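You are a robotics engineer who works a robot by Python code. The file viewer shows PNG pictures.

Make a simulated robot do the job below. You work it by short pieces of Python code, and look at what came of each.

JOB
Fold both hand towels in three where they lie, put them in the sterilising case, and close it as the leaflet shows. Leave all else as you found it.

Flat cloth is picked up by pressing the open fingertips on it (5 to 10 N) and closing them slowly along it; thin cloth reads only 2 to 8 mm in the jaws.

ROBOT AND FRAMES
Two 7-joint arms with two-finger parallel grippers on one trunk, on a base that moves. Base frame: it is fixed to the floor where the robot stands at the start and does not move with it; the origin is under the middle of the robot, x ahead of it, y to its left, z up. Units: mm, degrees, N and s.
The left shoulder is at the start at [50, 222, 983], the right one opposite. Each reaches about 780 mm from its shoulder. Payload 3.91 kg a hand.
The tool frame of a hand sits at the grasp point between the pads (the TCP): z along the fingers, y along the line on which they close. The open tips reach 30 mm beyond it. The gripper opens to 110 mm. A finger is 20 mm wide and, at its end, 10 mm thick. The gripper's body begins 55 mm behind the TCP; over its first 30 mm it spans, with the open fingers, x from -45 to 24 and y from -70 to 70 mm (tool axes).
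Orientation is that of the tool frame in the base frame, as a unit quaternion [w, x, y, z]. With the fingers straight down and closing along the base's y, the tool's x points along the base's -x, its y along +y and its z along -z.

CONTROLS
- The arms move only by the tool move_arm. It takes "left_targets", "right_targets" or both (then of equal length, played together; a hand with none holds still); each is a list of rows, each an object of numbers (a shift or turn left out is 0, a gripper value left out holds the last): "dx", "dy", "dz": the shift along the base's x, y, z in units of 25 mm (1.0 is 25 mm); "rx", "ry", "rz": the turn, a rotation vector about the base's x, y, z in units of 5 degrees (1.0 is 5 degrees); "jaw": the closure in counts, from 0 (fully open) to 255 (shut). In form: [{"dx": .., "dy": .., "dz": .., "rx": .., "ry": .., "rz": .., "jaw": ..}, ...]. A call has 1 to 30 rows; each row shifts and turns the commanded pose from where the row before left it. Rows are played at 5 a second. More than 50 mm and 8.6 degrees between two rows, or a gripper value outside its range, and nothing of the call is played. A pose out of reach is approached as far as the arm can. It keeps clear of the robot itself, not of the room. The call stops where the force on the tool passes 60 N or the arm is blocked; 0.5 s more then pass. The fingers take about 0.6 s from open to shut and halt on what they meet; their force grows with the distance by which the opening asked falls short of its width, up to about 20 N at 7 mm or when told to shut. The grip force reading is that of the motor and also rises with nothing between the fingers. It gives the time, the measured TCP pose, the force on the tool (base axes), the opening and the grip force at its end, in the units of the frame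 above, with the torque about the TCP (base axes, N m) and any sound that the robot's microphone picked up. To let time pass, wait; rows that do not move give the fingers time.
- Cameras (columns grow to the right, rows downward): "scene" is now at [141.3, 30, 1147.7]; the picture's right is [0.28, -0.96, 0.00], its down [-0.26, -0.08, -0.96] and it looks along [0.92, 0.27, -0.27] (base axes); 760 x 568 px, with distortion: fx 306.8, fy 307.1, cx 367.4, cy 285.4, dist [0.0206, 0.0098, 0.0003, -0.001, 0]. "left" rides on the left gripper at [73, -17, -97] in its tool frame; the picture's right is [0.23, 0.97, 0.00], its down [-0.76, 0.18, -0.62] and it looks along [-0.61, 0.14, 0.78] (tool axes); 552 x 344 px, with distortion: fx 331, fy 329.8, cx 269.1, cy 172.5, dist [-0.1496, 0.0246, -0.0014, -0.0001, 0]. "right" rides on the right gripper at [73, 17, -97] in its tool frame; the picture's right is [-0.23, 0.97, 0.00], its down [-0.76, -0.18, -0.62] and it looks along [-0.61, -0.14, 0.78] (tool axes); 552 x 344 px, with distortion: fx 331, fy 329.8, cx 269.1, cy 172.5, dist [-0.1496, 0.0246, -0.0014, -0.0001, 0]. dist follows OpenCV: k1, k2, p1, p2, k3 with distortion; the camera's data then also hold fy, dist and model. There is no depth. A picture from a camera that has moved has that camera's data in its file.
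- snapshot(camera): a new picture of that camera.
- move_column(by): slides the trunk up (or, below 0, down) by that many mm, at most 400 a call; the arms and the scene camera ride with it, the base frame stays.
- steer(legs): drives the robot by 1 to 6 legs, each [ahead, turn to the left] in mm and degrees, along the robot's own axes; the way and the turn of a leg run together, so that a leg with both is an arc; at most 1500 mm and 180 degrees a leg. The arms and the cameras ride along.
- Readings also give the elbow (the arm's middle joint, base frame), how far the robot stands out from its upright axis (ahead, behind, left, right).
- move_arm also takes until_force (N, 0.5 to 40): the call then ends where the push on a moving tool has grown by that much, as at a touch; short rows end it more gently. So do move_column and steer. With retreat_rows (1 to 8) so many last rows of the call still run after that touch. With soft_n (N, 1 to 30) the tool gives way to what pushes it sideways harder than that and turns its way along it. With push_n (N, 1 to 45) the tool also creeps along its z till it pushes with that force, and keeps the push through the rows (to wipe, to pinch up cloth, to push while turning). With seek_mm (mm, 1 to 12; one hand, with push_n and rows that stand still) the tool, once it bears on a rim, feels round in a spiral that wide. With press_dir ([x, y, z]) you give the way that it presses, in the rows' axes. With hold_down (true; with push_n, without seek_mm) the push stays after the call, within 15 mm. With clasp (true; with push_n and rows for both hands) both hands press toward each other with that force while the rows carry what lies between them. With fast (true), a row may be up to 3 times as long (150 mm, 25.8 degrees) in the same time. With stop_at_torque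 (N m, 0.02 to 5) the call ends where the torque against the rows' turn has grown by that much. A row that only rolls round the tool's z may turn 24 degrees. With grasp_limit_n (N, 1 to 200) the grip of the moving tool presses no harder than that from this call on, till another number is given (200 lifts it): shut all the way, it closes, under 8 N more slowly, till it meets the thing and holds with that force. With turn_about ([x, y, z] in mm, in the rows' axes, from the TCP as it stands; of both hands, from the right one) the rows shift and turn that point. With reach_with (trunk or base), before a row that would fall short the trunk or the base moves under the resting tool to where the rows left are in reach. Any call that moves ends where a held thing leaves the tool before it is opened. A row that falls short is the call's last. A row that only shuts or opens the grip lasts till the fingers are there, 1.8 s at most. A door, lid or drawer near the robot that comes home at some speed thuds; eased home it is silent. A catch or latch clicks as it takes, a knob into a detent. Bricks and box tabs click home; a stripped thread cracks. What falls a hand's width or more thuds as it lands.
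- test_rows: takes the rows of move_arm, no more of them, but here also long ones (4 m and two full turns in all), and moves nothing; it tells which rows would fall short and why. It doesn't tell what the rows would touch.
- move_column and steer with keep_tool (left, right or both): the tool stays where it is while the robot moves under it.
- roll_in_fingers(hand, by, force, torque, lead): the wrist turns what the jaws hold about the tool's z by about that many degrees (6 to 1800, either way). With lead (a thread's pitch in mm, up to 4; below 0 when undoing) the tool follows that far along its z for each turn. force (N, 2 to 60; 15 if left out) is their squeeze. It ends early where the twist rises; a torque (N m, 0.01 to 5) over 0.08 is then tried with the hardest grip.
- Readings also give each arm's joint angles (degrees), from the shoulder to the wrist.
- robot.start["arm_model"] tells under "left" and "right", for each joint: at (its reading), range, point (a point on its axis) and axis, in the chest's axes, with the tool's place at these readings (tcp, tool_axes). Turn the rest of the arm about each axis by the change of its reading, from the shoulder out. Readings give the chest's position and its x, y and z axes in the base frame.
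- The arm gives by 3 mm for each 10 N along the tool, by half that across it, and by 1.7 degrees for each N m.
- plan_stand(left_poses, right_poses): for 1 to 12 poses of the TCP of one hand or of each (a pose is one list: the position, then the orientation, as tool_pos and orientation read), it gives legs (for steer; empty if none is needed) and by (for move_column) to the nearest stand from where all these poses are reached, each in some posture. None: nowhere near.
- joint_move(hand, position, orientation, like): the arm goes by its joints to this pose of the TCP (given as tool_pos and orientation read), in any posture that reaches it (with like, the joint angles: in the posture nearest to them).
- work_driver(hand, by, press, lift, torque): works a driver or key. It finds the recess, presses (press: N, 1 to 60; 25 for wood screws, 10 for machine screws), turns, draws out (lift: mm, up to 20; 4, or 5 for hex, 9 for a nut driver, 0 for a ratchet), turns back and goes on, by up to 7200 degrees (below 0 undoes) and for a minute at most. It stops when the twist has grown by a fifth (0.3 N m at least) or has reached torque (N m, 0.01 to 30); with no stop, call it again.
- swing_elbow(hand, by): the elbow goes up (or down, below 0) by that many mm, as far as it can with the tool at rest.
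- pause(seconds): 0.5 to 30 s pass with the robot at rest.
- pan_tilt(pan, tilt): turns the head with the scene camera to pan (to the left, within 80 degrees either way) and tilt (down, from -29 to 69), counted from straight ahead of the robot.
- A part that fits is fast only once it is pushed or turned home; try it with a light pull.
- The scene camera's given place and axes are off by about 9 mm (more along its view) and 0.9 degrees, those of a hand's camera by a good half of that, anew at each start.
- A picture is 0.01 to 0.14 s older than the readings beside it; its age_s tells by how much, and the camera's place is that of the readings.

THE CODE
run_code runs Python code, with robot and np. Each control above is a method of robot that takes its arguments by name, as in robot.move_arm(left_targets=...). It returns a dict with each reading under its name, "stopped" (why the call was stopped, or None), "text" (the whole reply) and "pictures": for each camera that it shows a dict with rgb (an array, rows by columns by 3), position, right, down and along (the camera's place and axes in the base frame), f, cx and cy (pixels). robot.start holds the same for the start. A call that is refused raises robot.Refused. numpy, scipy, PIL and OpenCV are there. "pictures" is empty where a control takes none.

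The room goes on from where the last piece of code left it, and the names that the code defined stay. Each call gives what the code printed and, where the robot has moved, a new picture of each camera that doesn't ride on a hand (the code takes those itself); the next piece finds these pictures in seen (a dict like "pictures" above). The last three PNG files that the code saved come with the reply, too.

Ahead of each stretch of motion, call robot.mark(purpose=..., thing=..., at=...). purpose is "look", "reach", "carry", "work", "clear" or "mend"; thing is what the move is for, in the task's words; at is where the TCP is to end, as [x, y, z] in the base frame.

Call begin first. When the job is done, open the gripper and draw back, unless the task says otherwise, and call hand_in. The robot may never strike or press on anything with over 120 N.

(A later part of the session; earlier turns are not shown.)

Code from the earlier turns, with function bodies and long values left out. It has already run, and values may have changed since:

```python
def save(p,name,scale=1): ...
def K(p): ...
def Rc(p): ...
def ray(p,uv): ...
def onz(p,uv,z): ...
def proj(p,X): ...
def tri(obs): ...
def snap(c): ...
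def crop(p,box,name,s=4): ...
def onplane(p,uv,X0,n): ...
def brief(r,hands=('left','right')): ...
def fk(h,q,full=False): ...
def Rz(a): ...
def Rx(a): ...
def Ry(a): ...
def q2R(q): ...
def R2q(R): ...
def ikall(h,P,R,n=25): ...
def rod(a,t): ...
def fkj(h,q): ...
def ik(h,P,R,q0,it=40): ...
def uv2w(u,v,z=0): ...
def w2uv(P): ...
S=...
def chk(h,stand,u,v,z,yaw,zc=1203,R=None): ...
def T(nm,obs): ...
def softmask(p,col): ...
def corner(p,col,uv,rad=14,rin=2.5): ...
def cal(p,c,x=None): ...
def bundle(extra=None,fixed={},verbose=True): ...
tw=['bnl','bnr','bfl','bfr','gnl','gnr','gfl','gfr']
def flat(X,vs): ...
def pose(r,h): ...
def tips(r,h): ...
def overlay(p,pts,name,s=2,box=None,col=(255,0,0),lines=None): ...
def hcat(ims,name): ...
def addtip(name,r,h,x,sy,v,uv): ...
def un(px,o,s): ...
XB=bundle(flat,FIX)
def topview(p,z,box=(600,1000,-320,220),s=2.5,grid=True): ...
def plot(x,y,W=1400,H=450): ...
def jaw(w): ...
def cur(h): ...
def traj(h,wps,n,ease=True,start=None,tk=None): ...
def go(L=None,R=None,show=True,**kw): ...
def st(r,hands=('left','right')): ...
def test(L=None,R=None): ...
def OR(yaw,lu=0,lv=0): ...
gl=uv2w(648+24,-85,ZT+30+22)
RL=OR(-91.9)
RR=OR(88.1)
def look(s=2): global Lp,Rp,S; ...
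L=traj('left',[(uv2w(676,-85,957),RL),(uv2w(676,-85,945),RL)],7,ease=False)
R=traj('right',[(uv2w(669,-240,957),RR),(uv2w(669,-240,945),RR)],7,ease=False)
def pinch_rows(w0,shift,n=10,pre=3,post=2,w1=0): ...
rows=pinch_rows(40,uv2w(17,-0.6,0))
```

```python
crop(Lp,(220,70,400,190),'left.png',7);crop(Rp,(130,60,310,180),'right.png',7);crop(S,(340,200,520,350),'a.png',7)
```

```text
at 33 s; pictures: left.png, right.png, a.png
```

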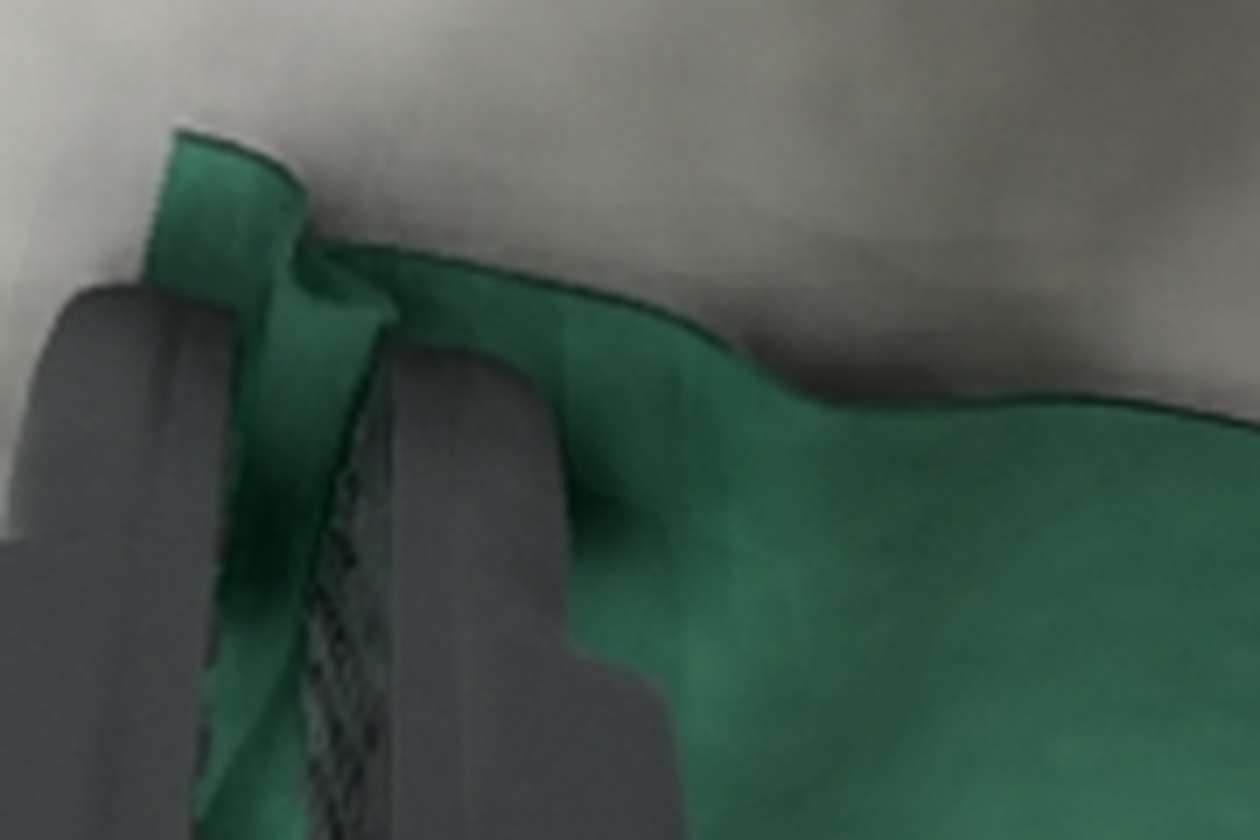

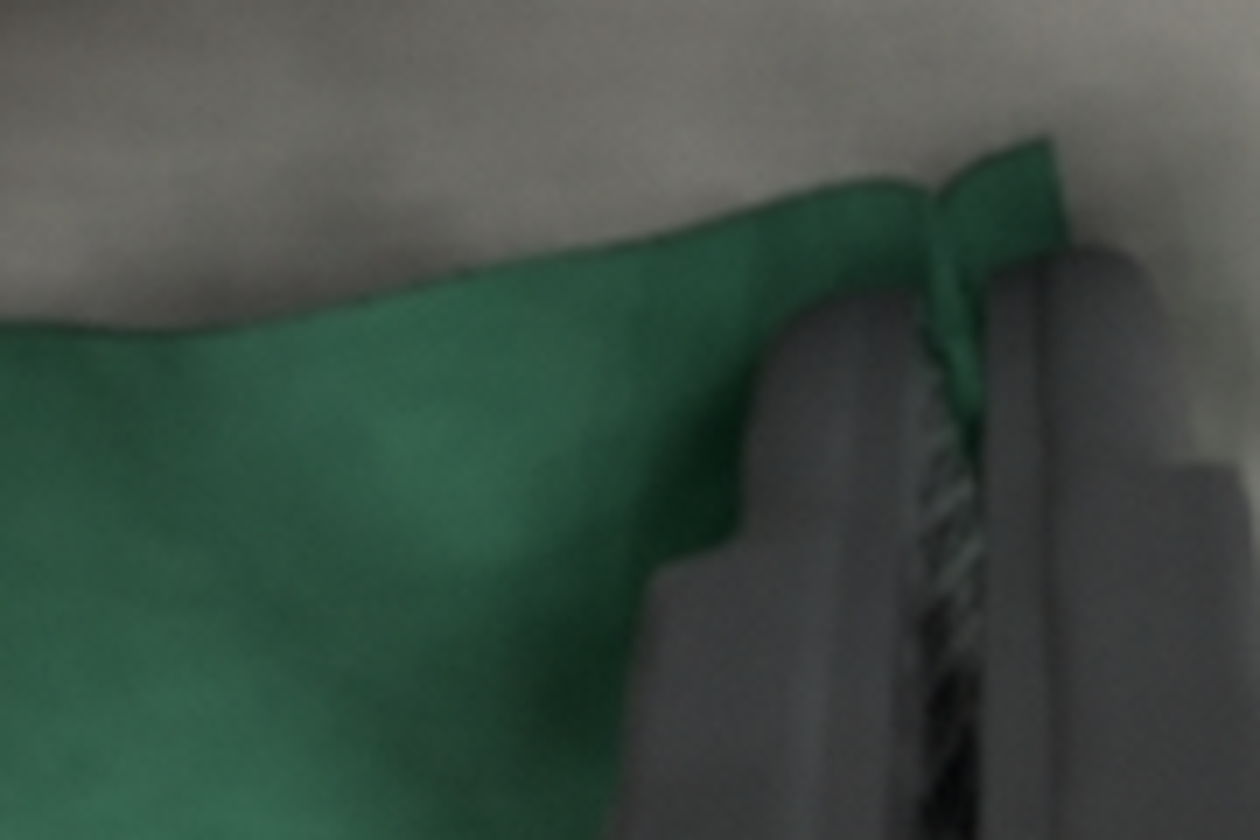

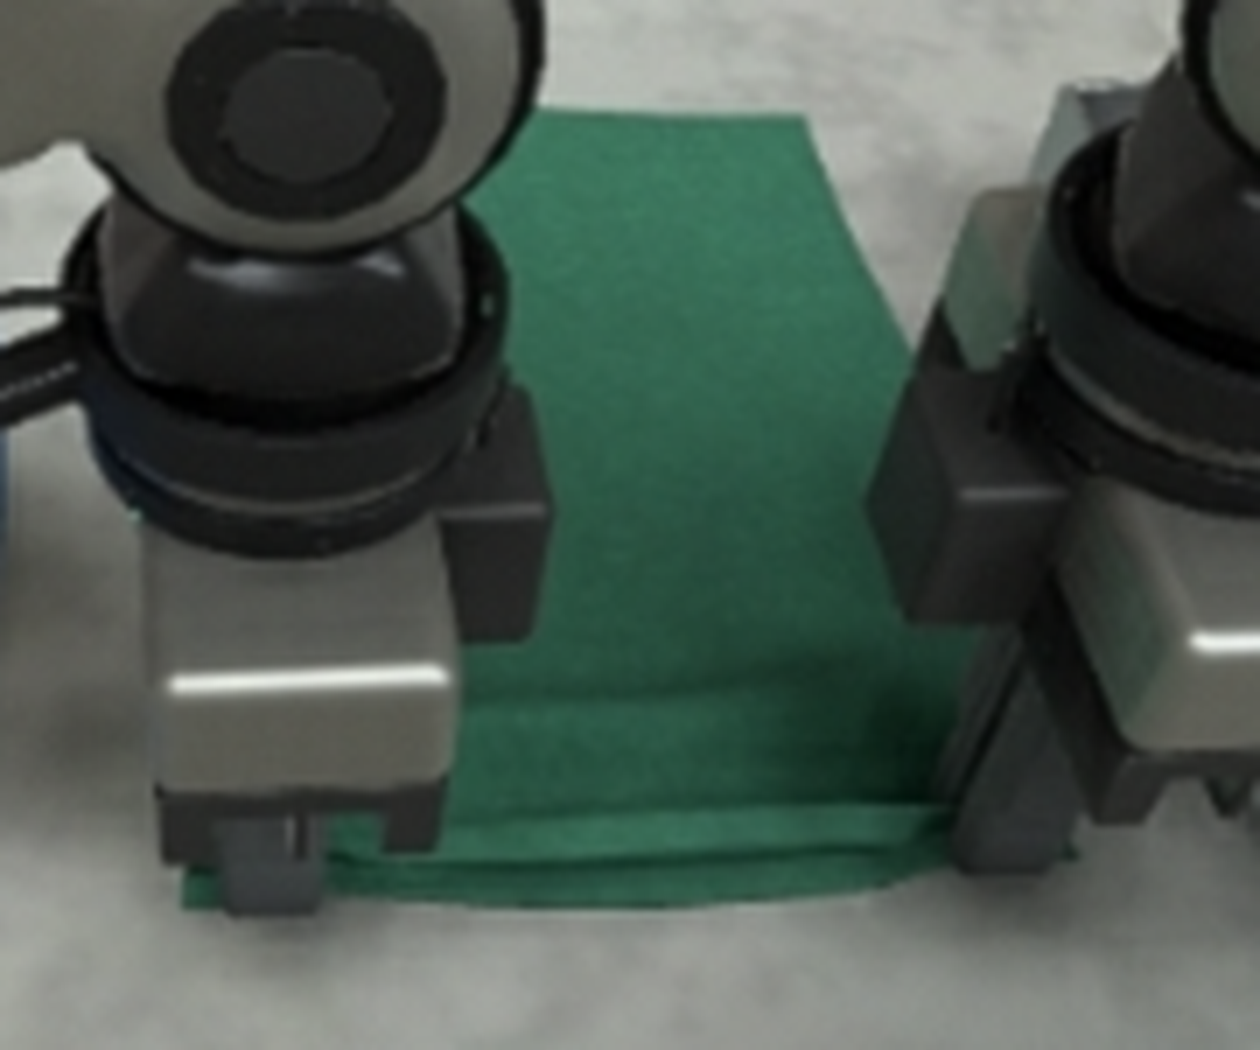

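```python
ZS=921.5
def tipP(u,v,h,R): return uv2w(u,v,ZS+h)-30*R[:,2]
def foldpath(h,yaw,pts,n,lv=0,w=None):
    wps=[]
    for (u,v,z,lu) in pts:
        R=OR(yaw,lu,lv);wps.append((tipP(u,v,z,R),R,w))
    return traj(h,wps,n)
pl=[(695,-85.5,14,0),(715,-86,44,3),(745,-87,58,8),(780,-88,42,15),(803,-89,15,20)]
pr=[(u-5,v-154,z,a) for u,v,z,a in pl]
L=foldpath('left',-91.9,pl,14);R=foldpath('right',88.1,pr,14)
test(L,R)
robot.mark(purpose='work',thing='green hand towel: fold the near third over',at=tipP(803,-89,15,OR(-91.9,20)).tolist())
r=go(L,R)
look()
```

```text
every row is in reach
t 36.1 stopped: None chest [316.8, -90.5, 1201.3]
  left uv [814.2 -88.7 962.8] zax [-0.34, 0.005, -0.941] yaw_y -1.5 Fuv [-0.6 -1.4 -0.2] T [-0.02, -0.01, 0.0] w 2.8 g 20.2 q [84, -2, -91, 44, 101, -98, -40]
  right uv [ 809.5 -243.7  963.9] zax [-0.343, 0.003, -0.939] yaw_y 177.6 Fuv [-0.1  0.4  0.3] T [0.01, -0.02, 0.0] w 2.8 g 8.6 q [84, 24, -91, 63, 98, -101, -52]
  > left joints allow a turn about the tool's z of: [130.0, -210.0]
  > right joints allow a turn about the tool's z of: [230.0, -120.0]
  > stops so far: 1
at 36 s; pictures: scene, left.png, right.png
```

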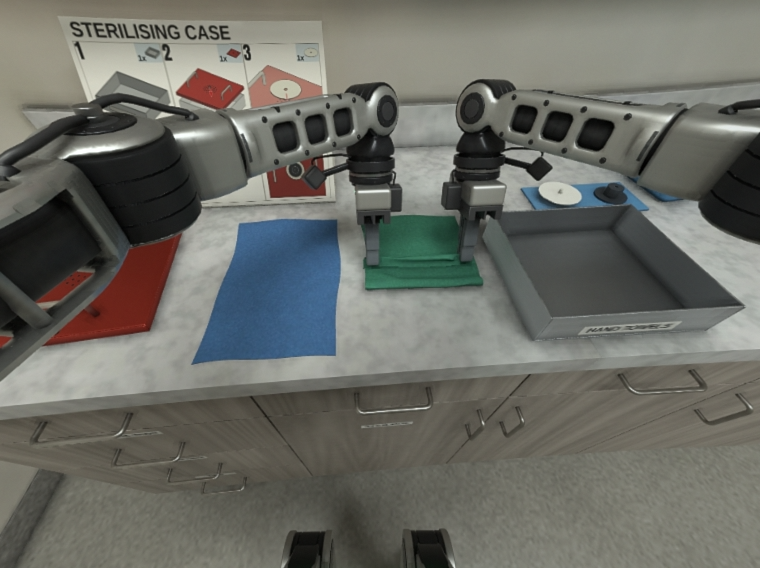

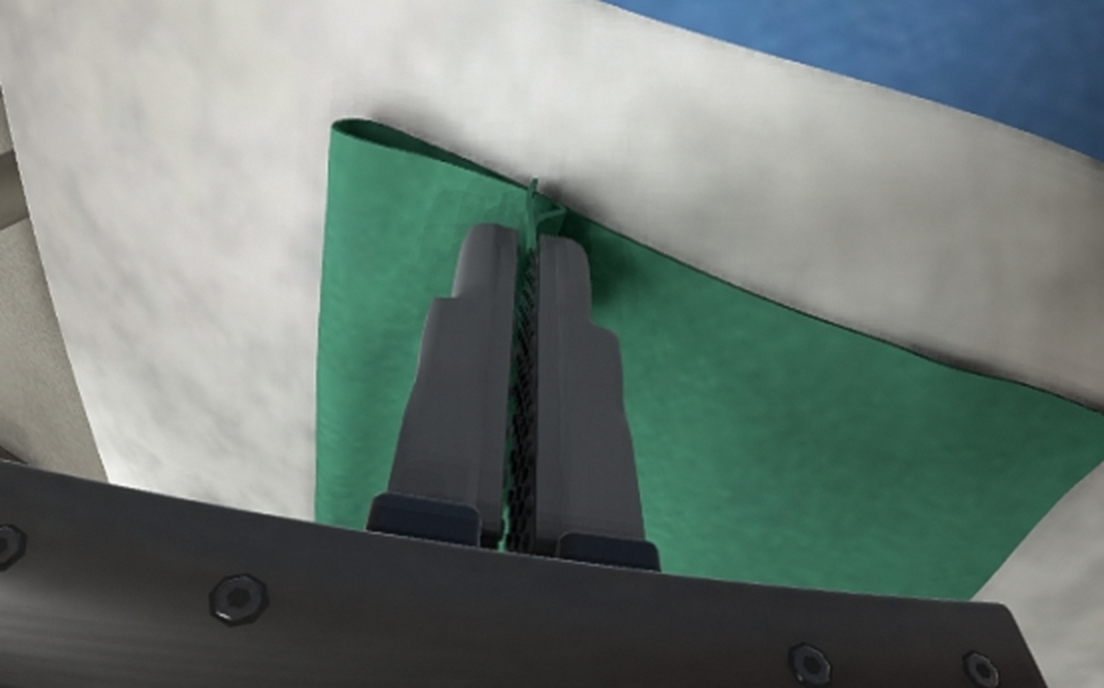

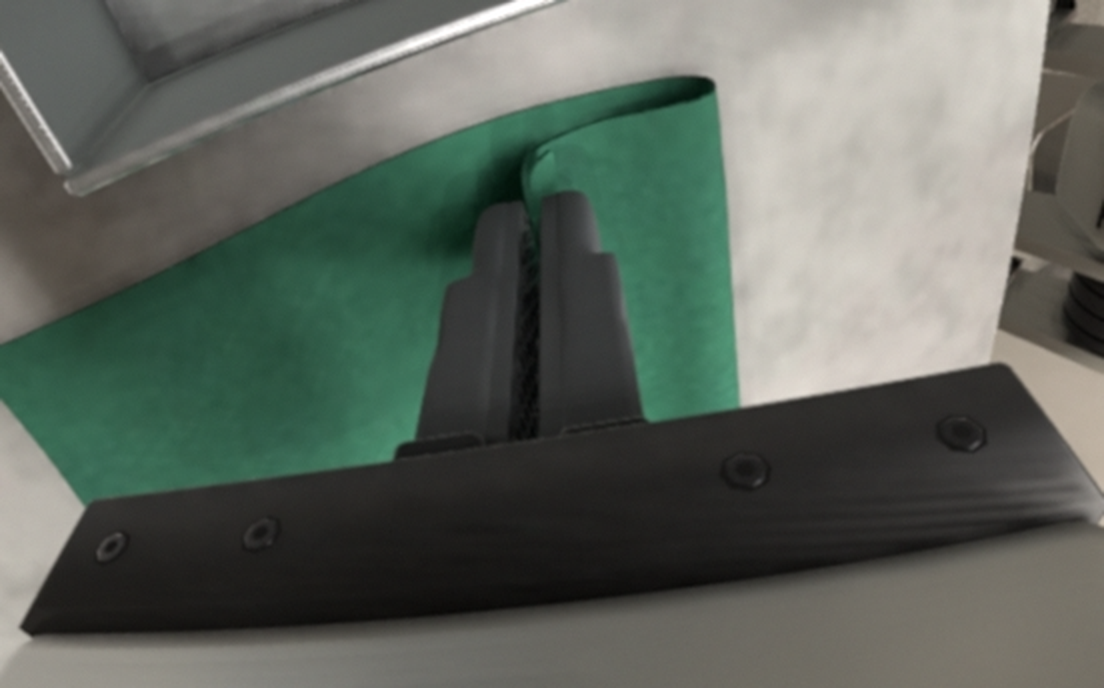

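```python
hcat([topview(S,923,box=(700,980,-300,-40),s=2.6),topview(Lp,923,box=(700,980,-300,-40),s=2.6),topview(Rp,923,box=(700,980,-300,-40),s=2.6)],'a.png')
crop(S,(340,200,520,310),'b.png',7)
print(w2uv(onz(Lp,[(166,64)],925)),w2uv(onz(Rp,[(358,43)],925)))
```

```text
[[753.2 -75.1 925. ]] [[ 744.  -257.7  925. ]]
at 36 s; pictures: b.png
```

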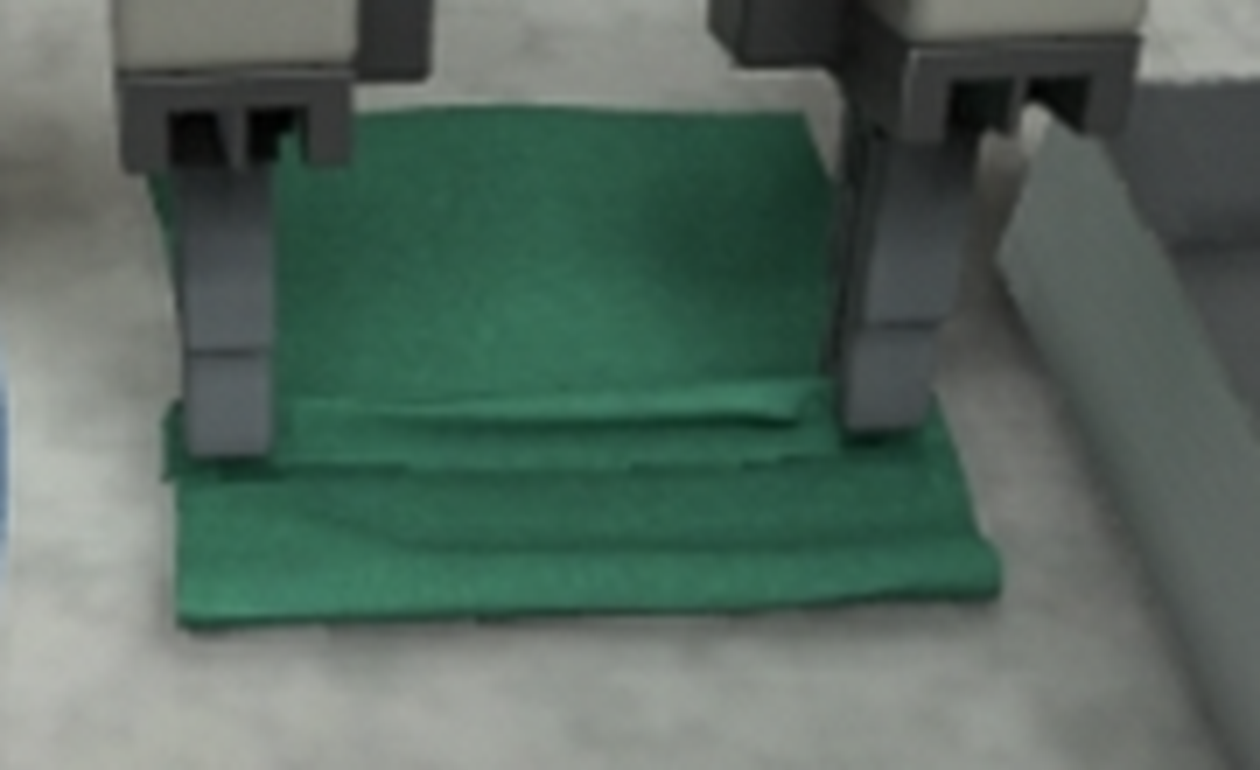

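```python
robot.mark(purpose='work',thing='green hand towel: lay the hem down',at=(cur('left')[0]+uv2w(19,0,0)).tolist())
L=traj('left',[(cur('left')[0]+uv2w(19,-0.5,0),None,40)],5,ease=False);R=traj('right',[(cur('right')[0]+uv2w(19,-0.5,0),None,40)],5,ease=False)
r=go(L,R)
look();crop(S,(340,200,520,310),'b.png',7)
```

```text
t 37.4 stopped: None chest [315.2, -90.9, 1200.8]
  left uv [834.3 -89.8 962.1] zax [-0.341, 0.006, -0.94] yaw_y -1.5 Fuv [ 0.6 -0.3  0.5] T [0.0, -0.01, 0.0] w 40.1 g 0.1 q [84, -8, -91, 31, 101, -99, -47]
  right uv [ 827.8 -245.7  963.7] zax [-0.346, 0.002, -0.938] yaw_y 177.6 Fuv [0.1 0.5 0.3] T [-0.03, 0.0, -0.01] w 39.8 g 0.1 q [85, 20, -94, 55, 100, -101, -57]
  > left joints allow a turn about the tool's z of: [120.0, -220.0]
  > right joints allow a turn about the tool's z of: [230.0, -110.0]
  > stops so far: 1
at 37 s; pictures: scene, left.png, right.png, b.png
```

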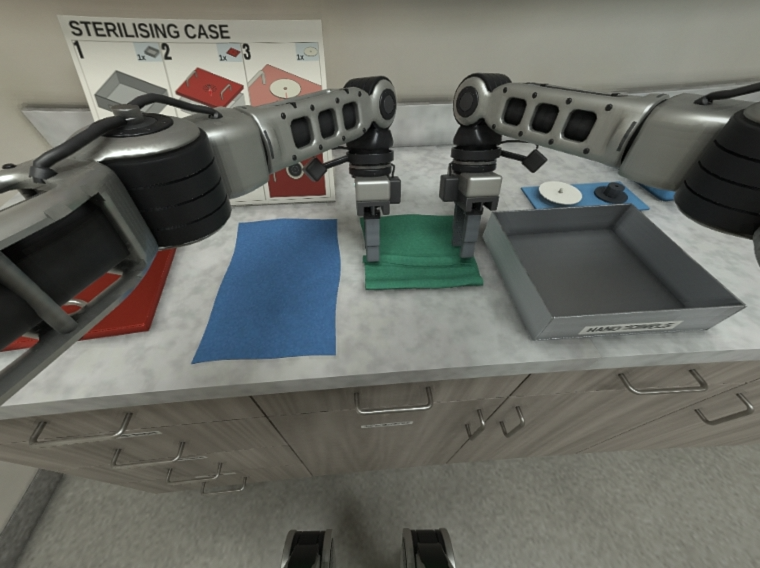

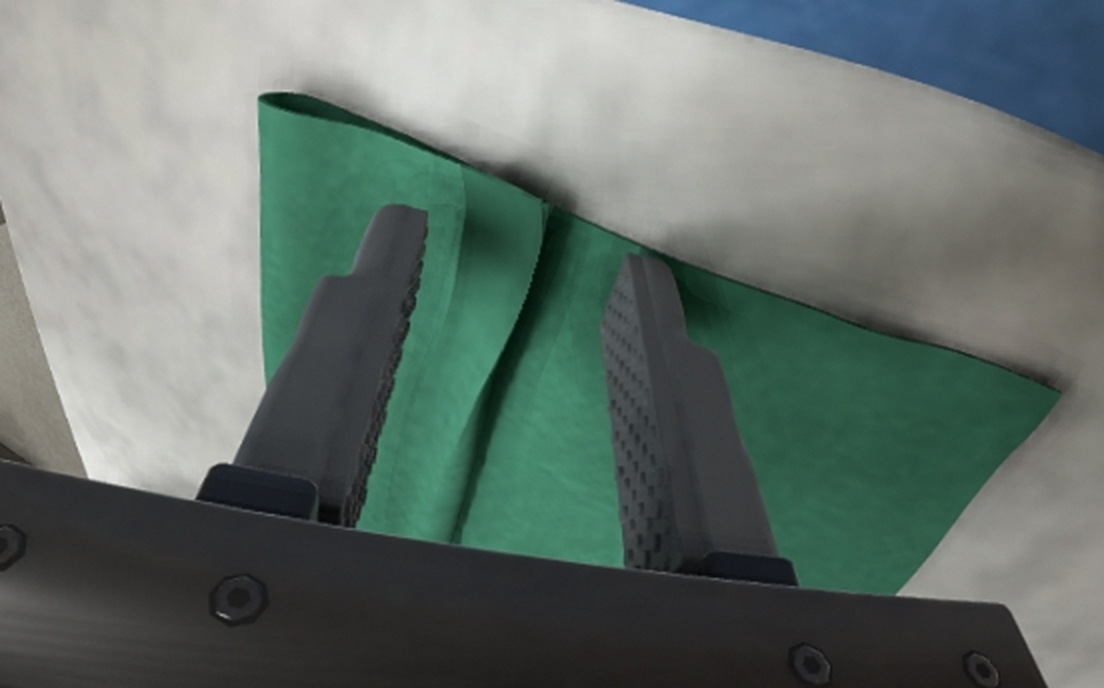

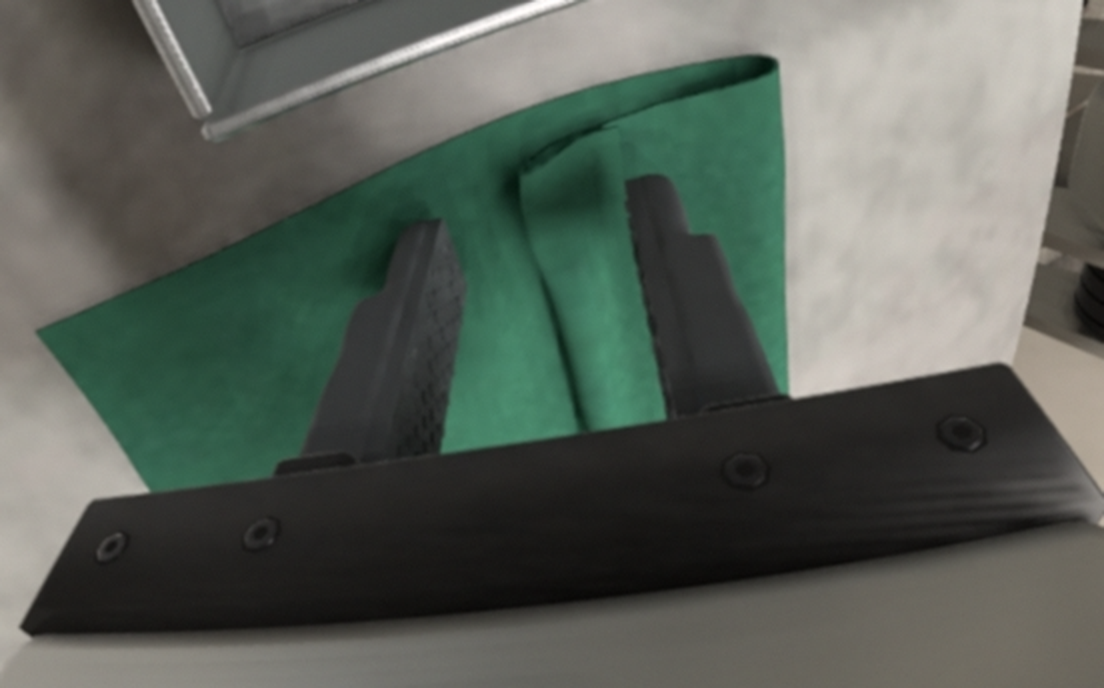

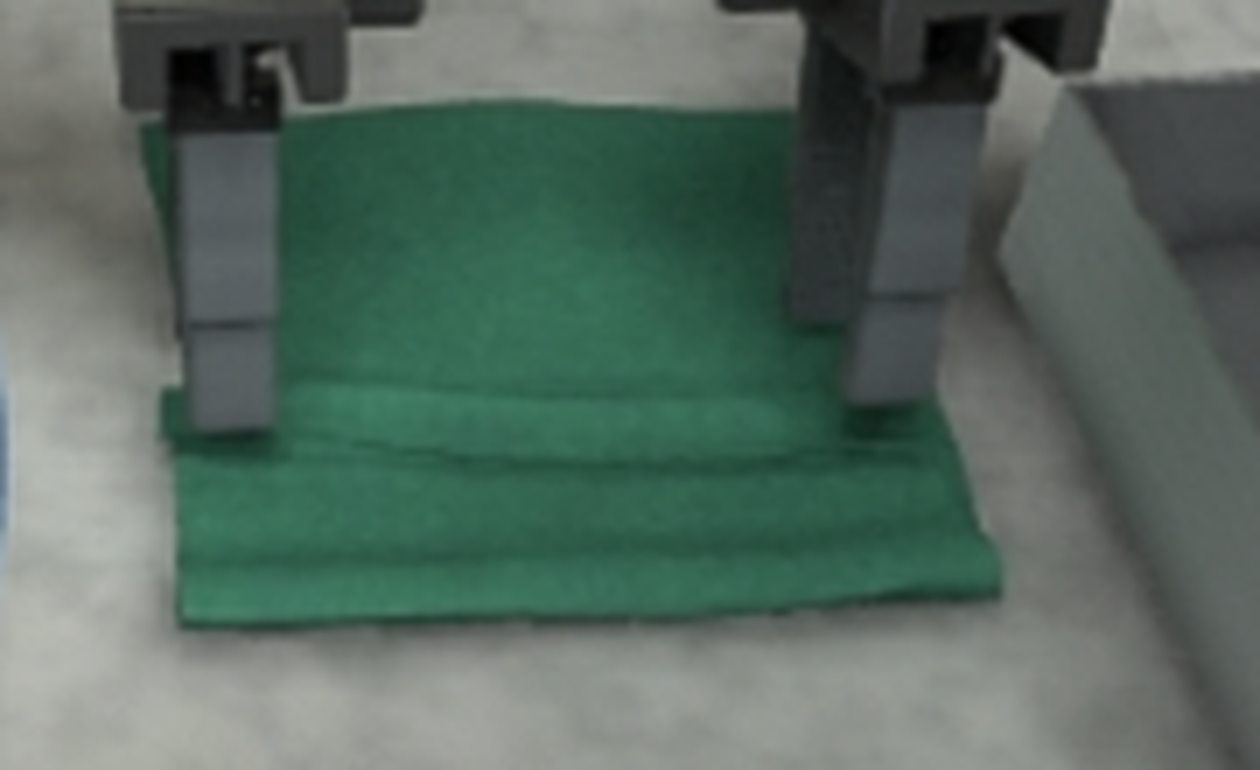

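```python
crop(Lp,(110,30,330,170),'left.png',6);crop(Rp,(230,15,410,145),'right.png',7)
for z in (924,928):
    print(z,w2uv(onz(Lp,[(231,85),(231,120),(273,102),(265,145),(240,205),(529,196)],z)))
    print(z,w2uv(onz(Rp,[(310,64),(311,100),(260,86),(266,130),(288,205),(18,165)],z)))
```

```text
924 [[ 804.   -76.4  924. ]
 [ 806.7  -93.3  924. ]
 [ 824.2  -77.3  924. ]
 [ 825.3  -99.5  924. ]
 [ 819.5 -142.6  924. ]
 [ 937.4  -74.7  924. ]]
924 [[ 789.3 -256.4  924. ]
 [ 792.7 -238.3  924. ]
 [ 815.4 -255.4  924. ]
 [ 819.2 -232.4  924. ]
 [ 820.6 -178.6  924. ]
 [ 929.  -267.4  924. ]]
928 [[ 805.7  -74.4  928. ]
 [ 808.2  -90.8  928. ]
 [ 825.2  -75.3  928. ]
 [ 826.2  -96.8  928. ]
 [ 820.7 -138.5  928. ]
 [ 934.8  -72.8  928. ]]
928 [[ 790.8 -258.1  928. ]
 [ 794.1 -240.5  928. ]
 [ 816.2 -257.1  928. ]
 [ 819.8 -234.7  928. ]
 [ 821.2 -182.5  928. ]
 [ 926.6 -268.7  928. ]]
at 37 s; pictures: left.png, right.png
```

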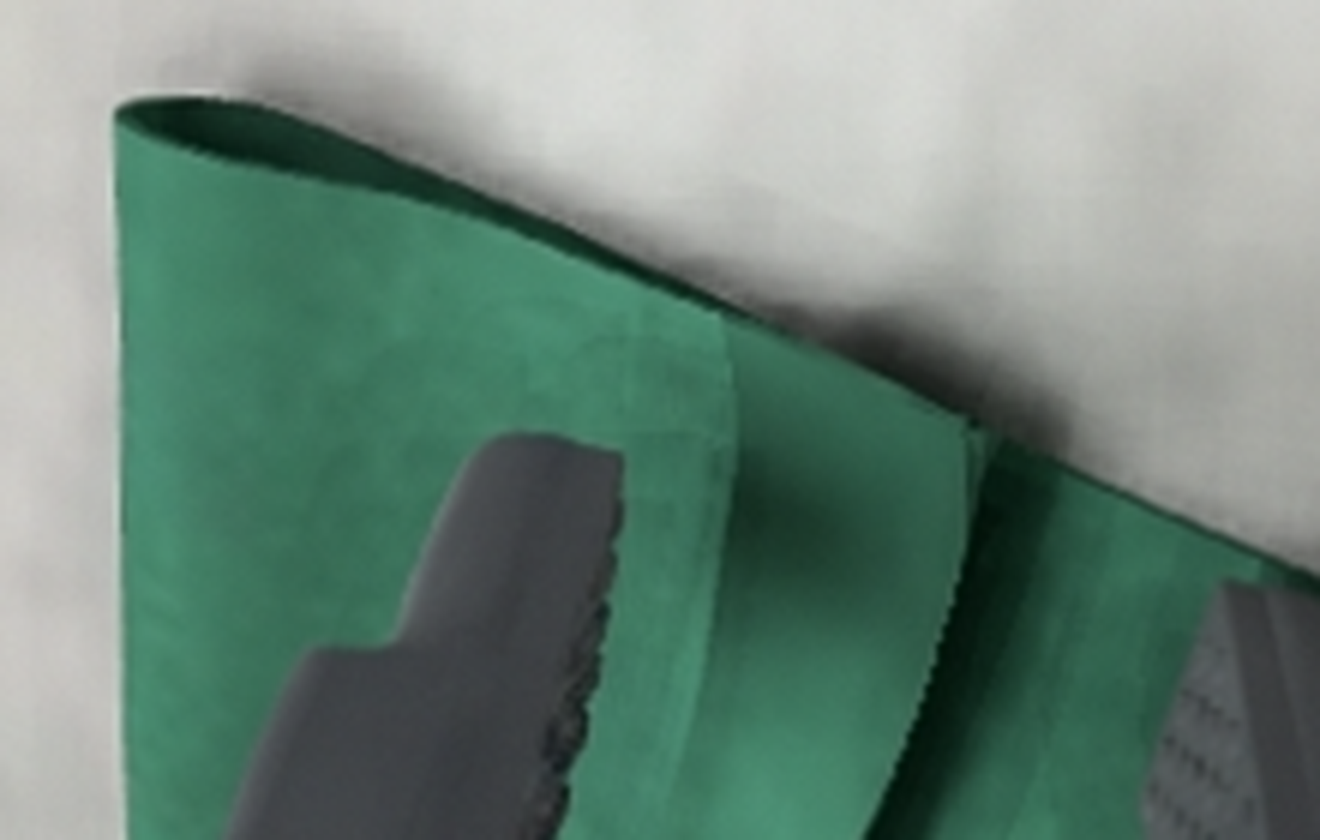

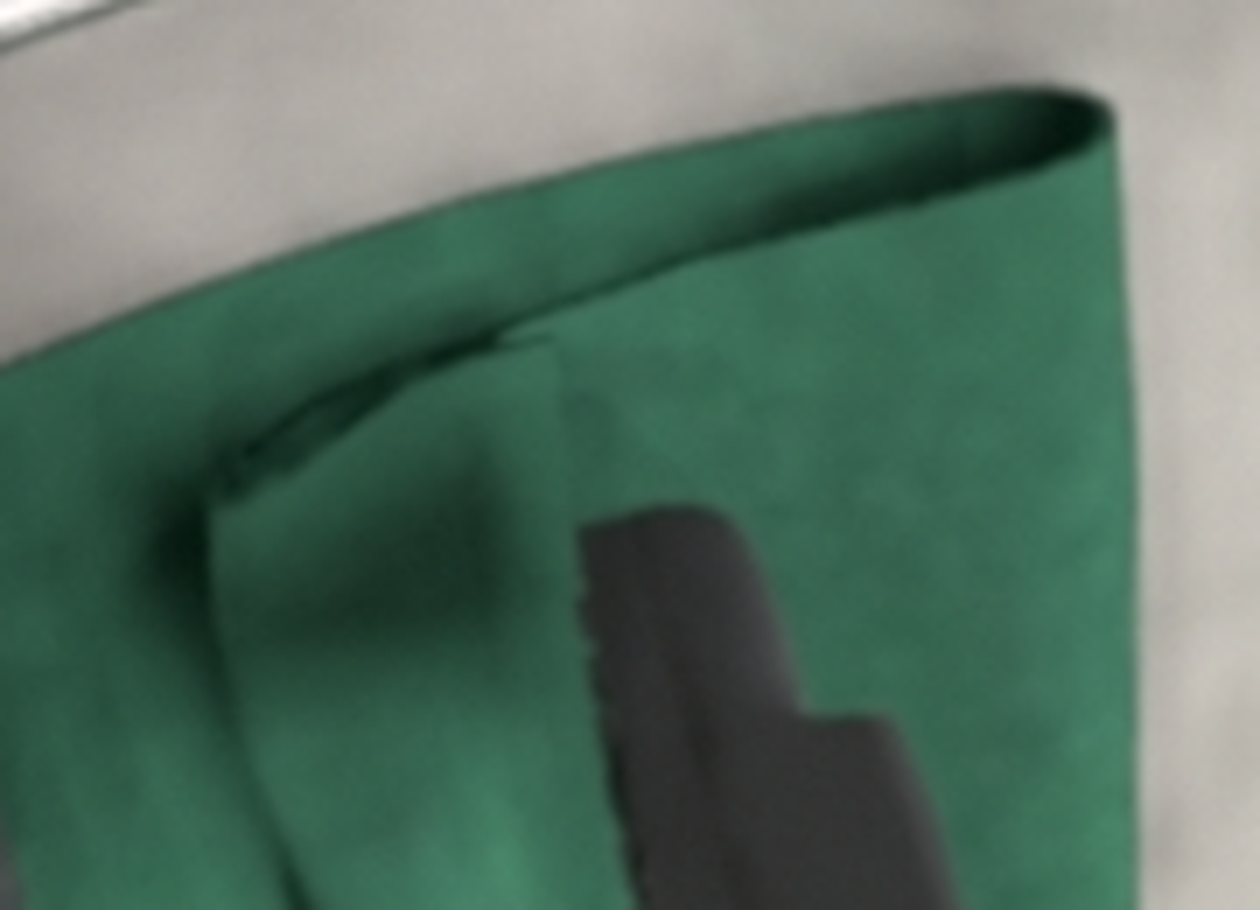

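```python
robot.mark(purpose='work',thing='green hand towel: stroke the hem flat',at=uv2w(868,-97,956).tolist())
pl=[(806+20,-96,4.5,0),(828+20,-97,4.5,0),(848+20,-97.5,4.5,0)]
pr=[(795+20,-237,4.5,0),(820+20,-238,4.5,0),(843+20,-238.5,4.5,0)]
def fp(h,yaw,pts,n,tk,lv=0,w=None):
    wps=[]
    for (u,v,z,lu) in pts:
        R=OR(yaw,lu,lv);wps.append((tipP(u,v,z,R),R,w))
    return traj(h,wps,n,tk=tk,ease=False)
L=fp('left',-91.9,pl,14,[5/14,9.5/14,1]);R=fp('right',88.1,pr,14,[5/14,9.5/14,1])
test(L,R)
r=go(L,R)
look();crop(S,(340,200,520,310),'b.png',7)
```

```text
every row is in reach
t 40.7 stopped: None chest [316.5, -89.9, 1201.1]
  left uv [866.4 -97.4 956.5] zax [-0.007, 0.001, -1.0] yaw_y -2.1 Fuv [-0.7  1.2 -0.1] T [0.02, 0.0, -0.01] w 40.1 g 0.0 q [86, -2, -95, 48, 91, -84, -37]
  right uv [ 862.2 -238.3  953.8] zax [0.002, -0.004, -1.0] yaw_y 178.1 Fuv [ 0.2 -0.5 -0.7] T [0.01, -0.03, 0.01] w 39.8 g 0.1 q [85, 26, -92, 68, 87, -84, -50]
  > left joints allow a turn about the tool's z of: [130.0, -210.0]
  > right joints allow a turn about the tool's z of: [220.0, -120.0]
  > stops so far: 1
at 41 s; pictures: scene, left.png, right.png, b.png
```

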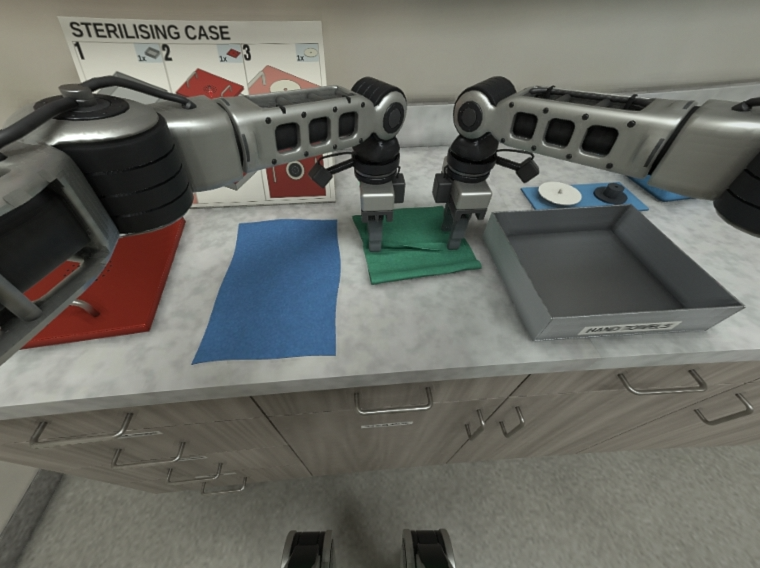

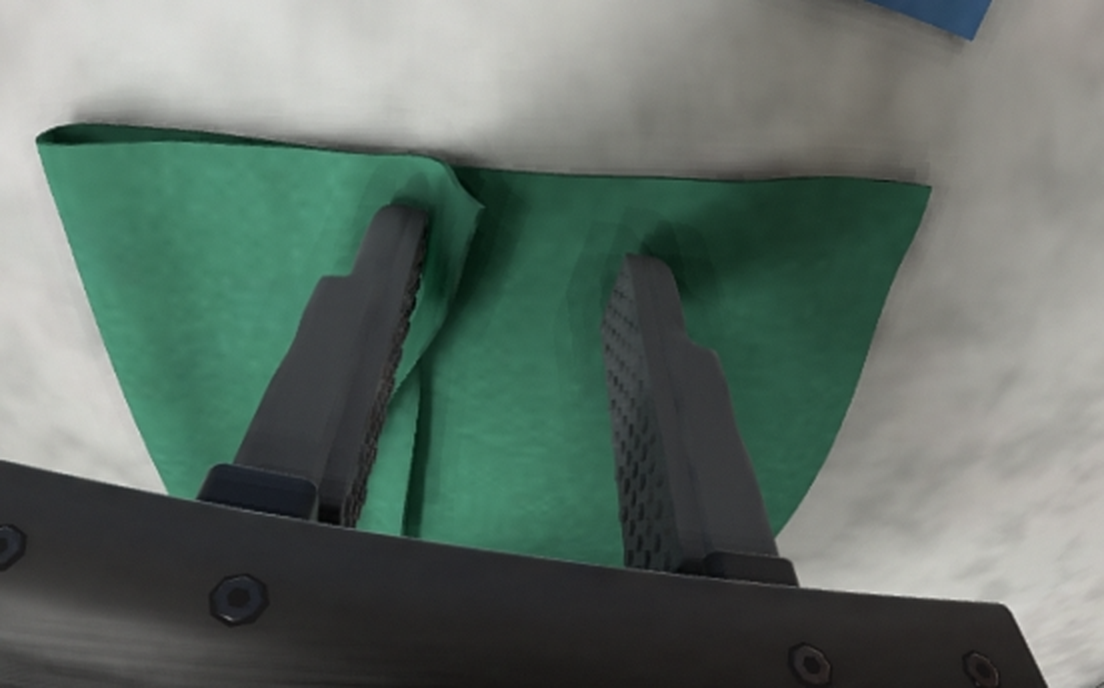

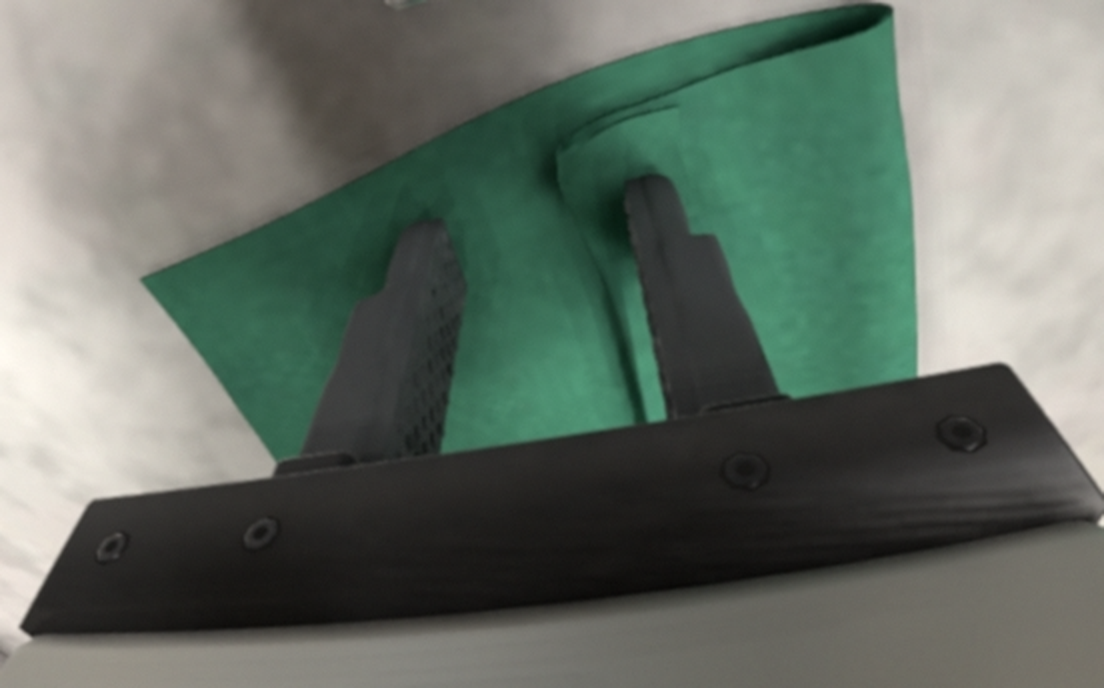

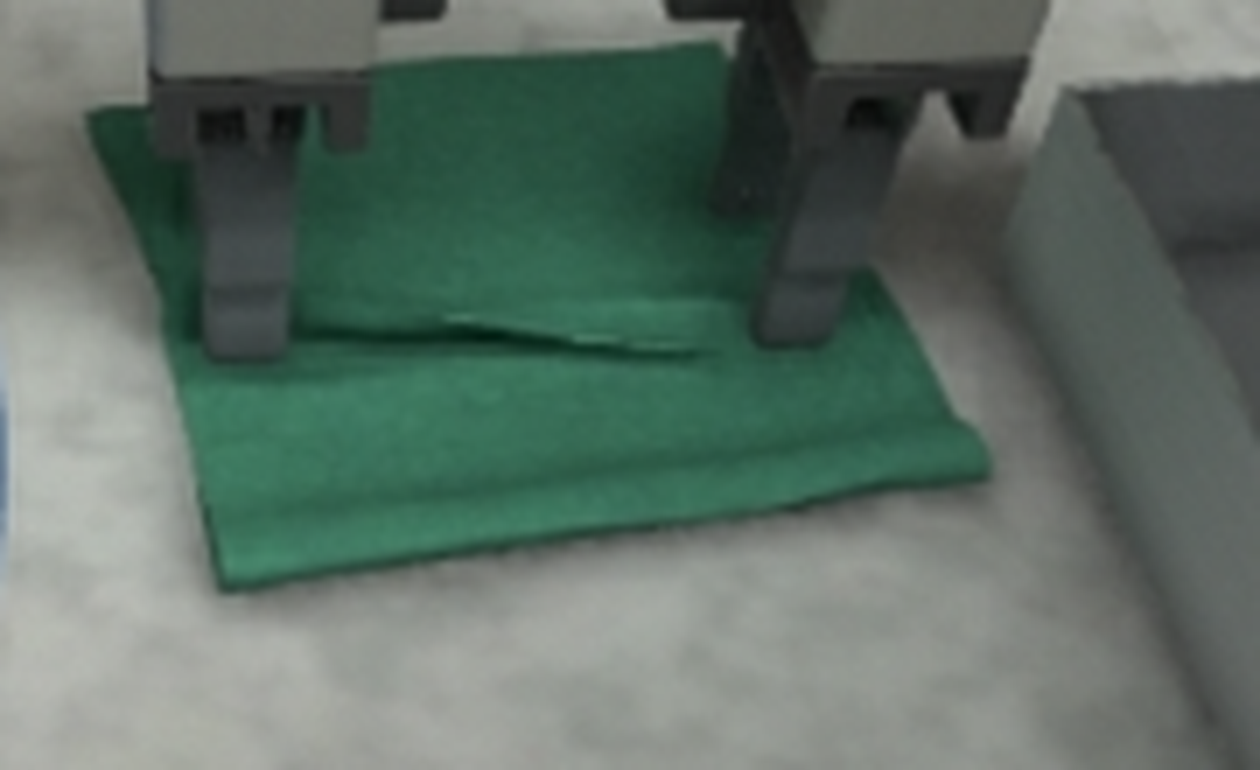

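```python
print(w2uv(onz(Lp,[(19,70),(465,93),(241,104)],923)))
print(w2uv(onz(Rp,[(446,5),(71,139),(339,53),(279,78),(300,140)],923)))
print(w2uv(onz(S,[(371.5,284),(481,267),(352.5,216),(443,206)],923)))
def tops(box,s=2.4,z=923,name='a.png'):
    hcat([topview(p,z,box=box,s=s) for p in (S,Lp,Rp)],name)
look.__defaults__
tops((720,1000,-290,-40),2.2,name='t.png')
```

```text
[[763.2 -87.8 923. ]
 [948.5 -61.8 923. ]
 [858.8 -87.2 923. ]]
[[ 782.4 -270.   923. ]
 [ 964.1 -252.1  923. ]
 [ 826.9 -259.6  923. ]
 [ 853.4 -254.9  923. ]
 [ 851.3 -221.6  923. ]]
[[ 765.6  -84.2  923. ]
 [ 786.8 -274.   923. ]
 [ 946.3  -63.6  923. ]
 [ 962.6 -252.   923. ]]
at 41 s; pictures: t.png
```

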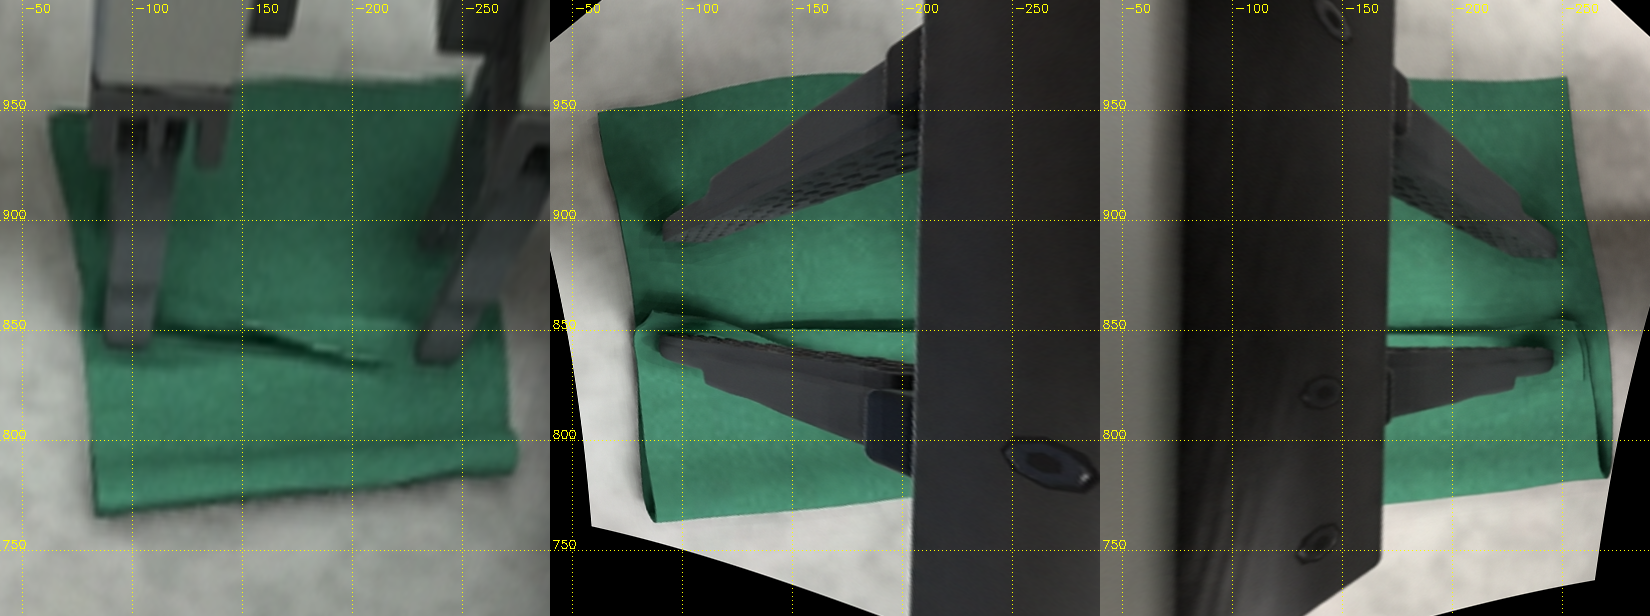

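```python
def rigid(P,R,c0,c1,ang):
    M=Rz(ang);return M@(P-uv2w(*c0))+uv2w(*c1),M@R
robot.mark(purpose='mend',thing='green hand towel: square it and stroke the hem flat',at=uv2w(862,-238,956).tolist())
Pl,Rl=cur('left');Pr,Rr=cur('right')
Pl1=Pl+uv2w(13,1.5,0);Pl2=Pl1+[0,0,-4]
Pl3,Rl3=rigid(Pl2,Rl,(864.5,-168),(830,-168),-8);Pr3,Rr3=rigid(Pr,Rr,(864.5,-168),(830,-168),-8)
Pr4=Pr3+[0,0,2.8];Pr5=Pr4+Rz(-2)@uv2w(42,0,0)
L=traj('left',[(Pl1,Rl),(Pl2,Rl)],5,ease=False,tk=[0.6,1])+traj('left',[(Pl3,Rl3)],7,start=(Pl2,Rl))+[{}]*10
R=[{}]*5+traj('right',[(Pr3,Rr3)],7)+traj('right',[(Pr4,Rr3)],2,start=(Pr3,Rr3))+traj('right',[(Pr5,Rr3)],8,start=(Pr4,Rr3),ease=False)
print(w2uv(Pl3),w2uv(Pr3))
test(L,R)
r=go(L,R)
look();crop(S,(340,200,520,310),'b.png',7)
```

```text
[854.8 -98.7 952.5] [ 817.9 -237.3  953.8]
every row is in reach
t 45.6 stopped: None chest [315.8, -90.4, 1205.2]
  left uv [856.1 -97.6 951.8] zax [-0.007, 0.001, -1.0] yaw_y -9.8 Fuv [-0.7  0.9  0.7] T [-0.03, 0.04, -0.02] w 40.1 g 0.1 q [86, 0, -97, 52, 91, -83, -42]
  right uv [ 861.  -239.2  958.2] zax [0.004, -0.007, -1.0] yaw_y 170.1 Fuv [ 0.4 -0.1 -0.5] T [0.03, 0.0, -0.05] w 39.8 g 0.0 q [85, 26, -92, 69, 87, -84, -42]
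  > left joints allow a turn about the tool's z of: [130.0, -210.0]
  > right joints allow a turn about the tool's z of: [210.0, -130.0]
  > stops so far: 1
at 46 s; pictures: scene, left.png, right.png, b.png
```

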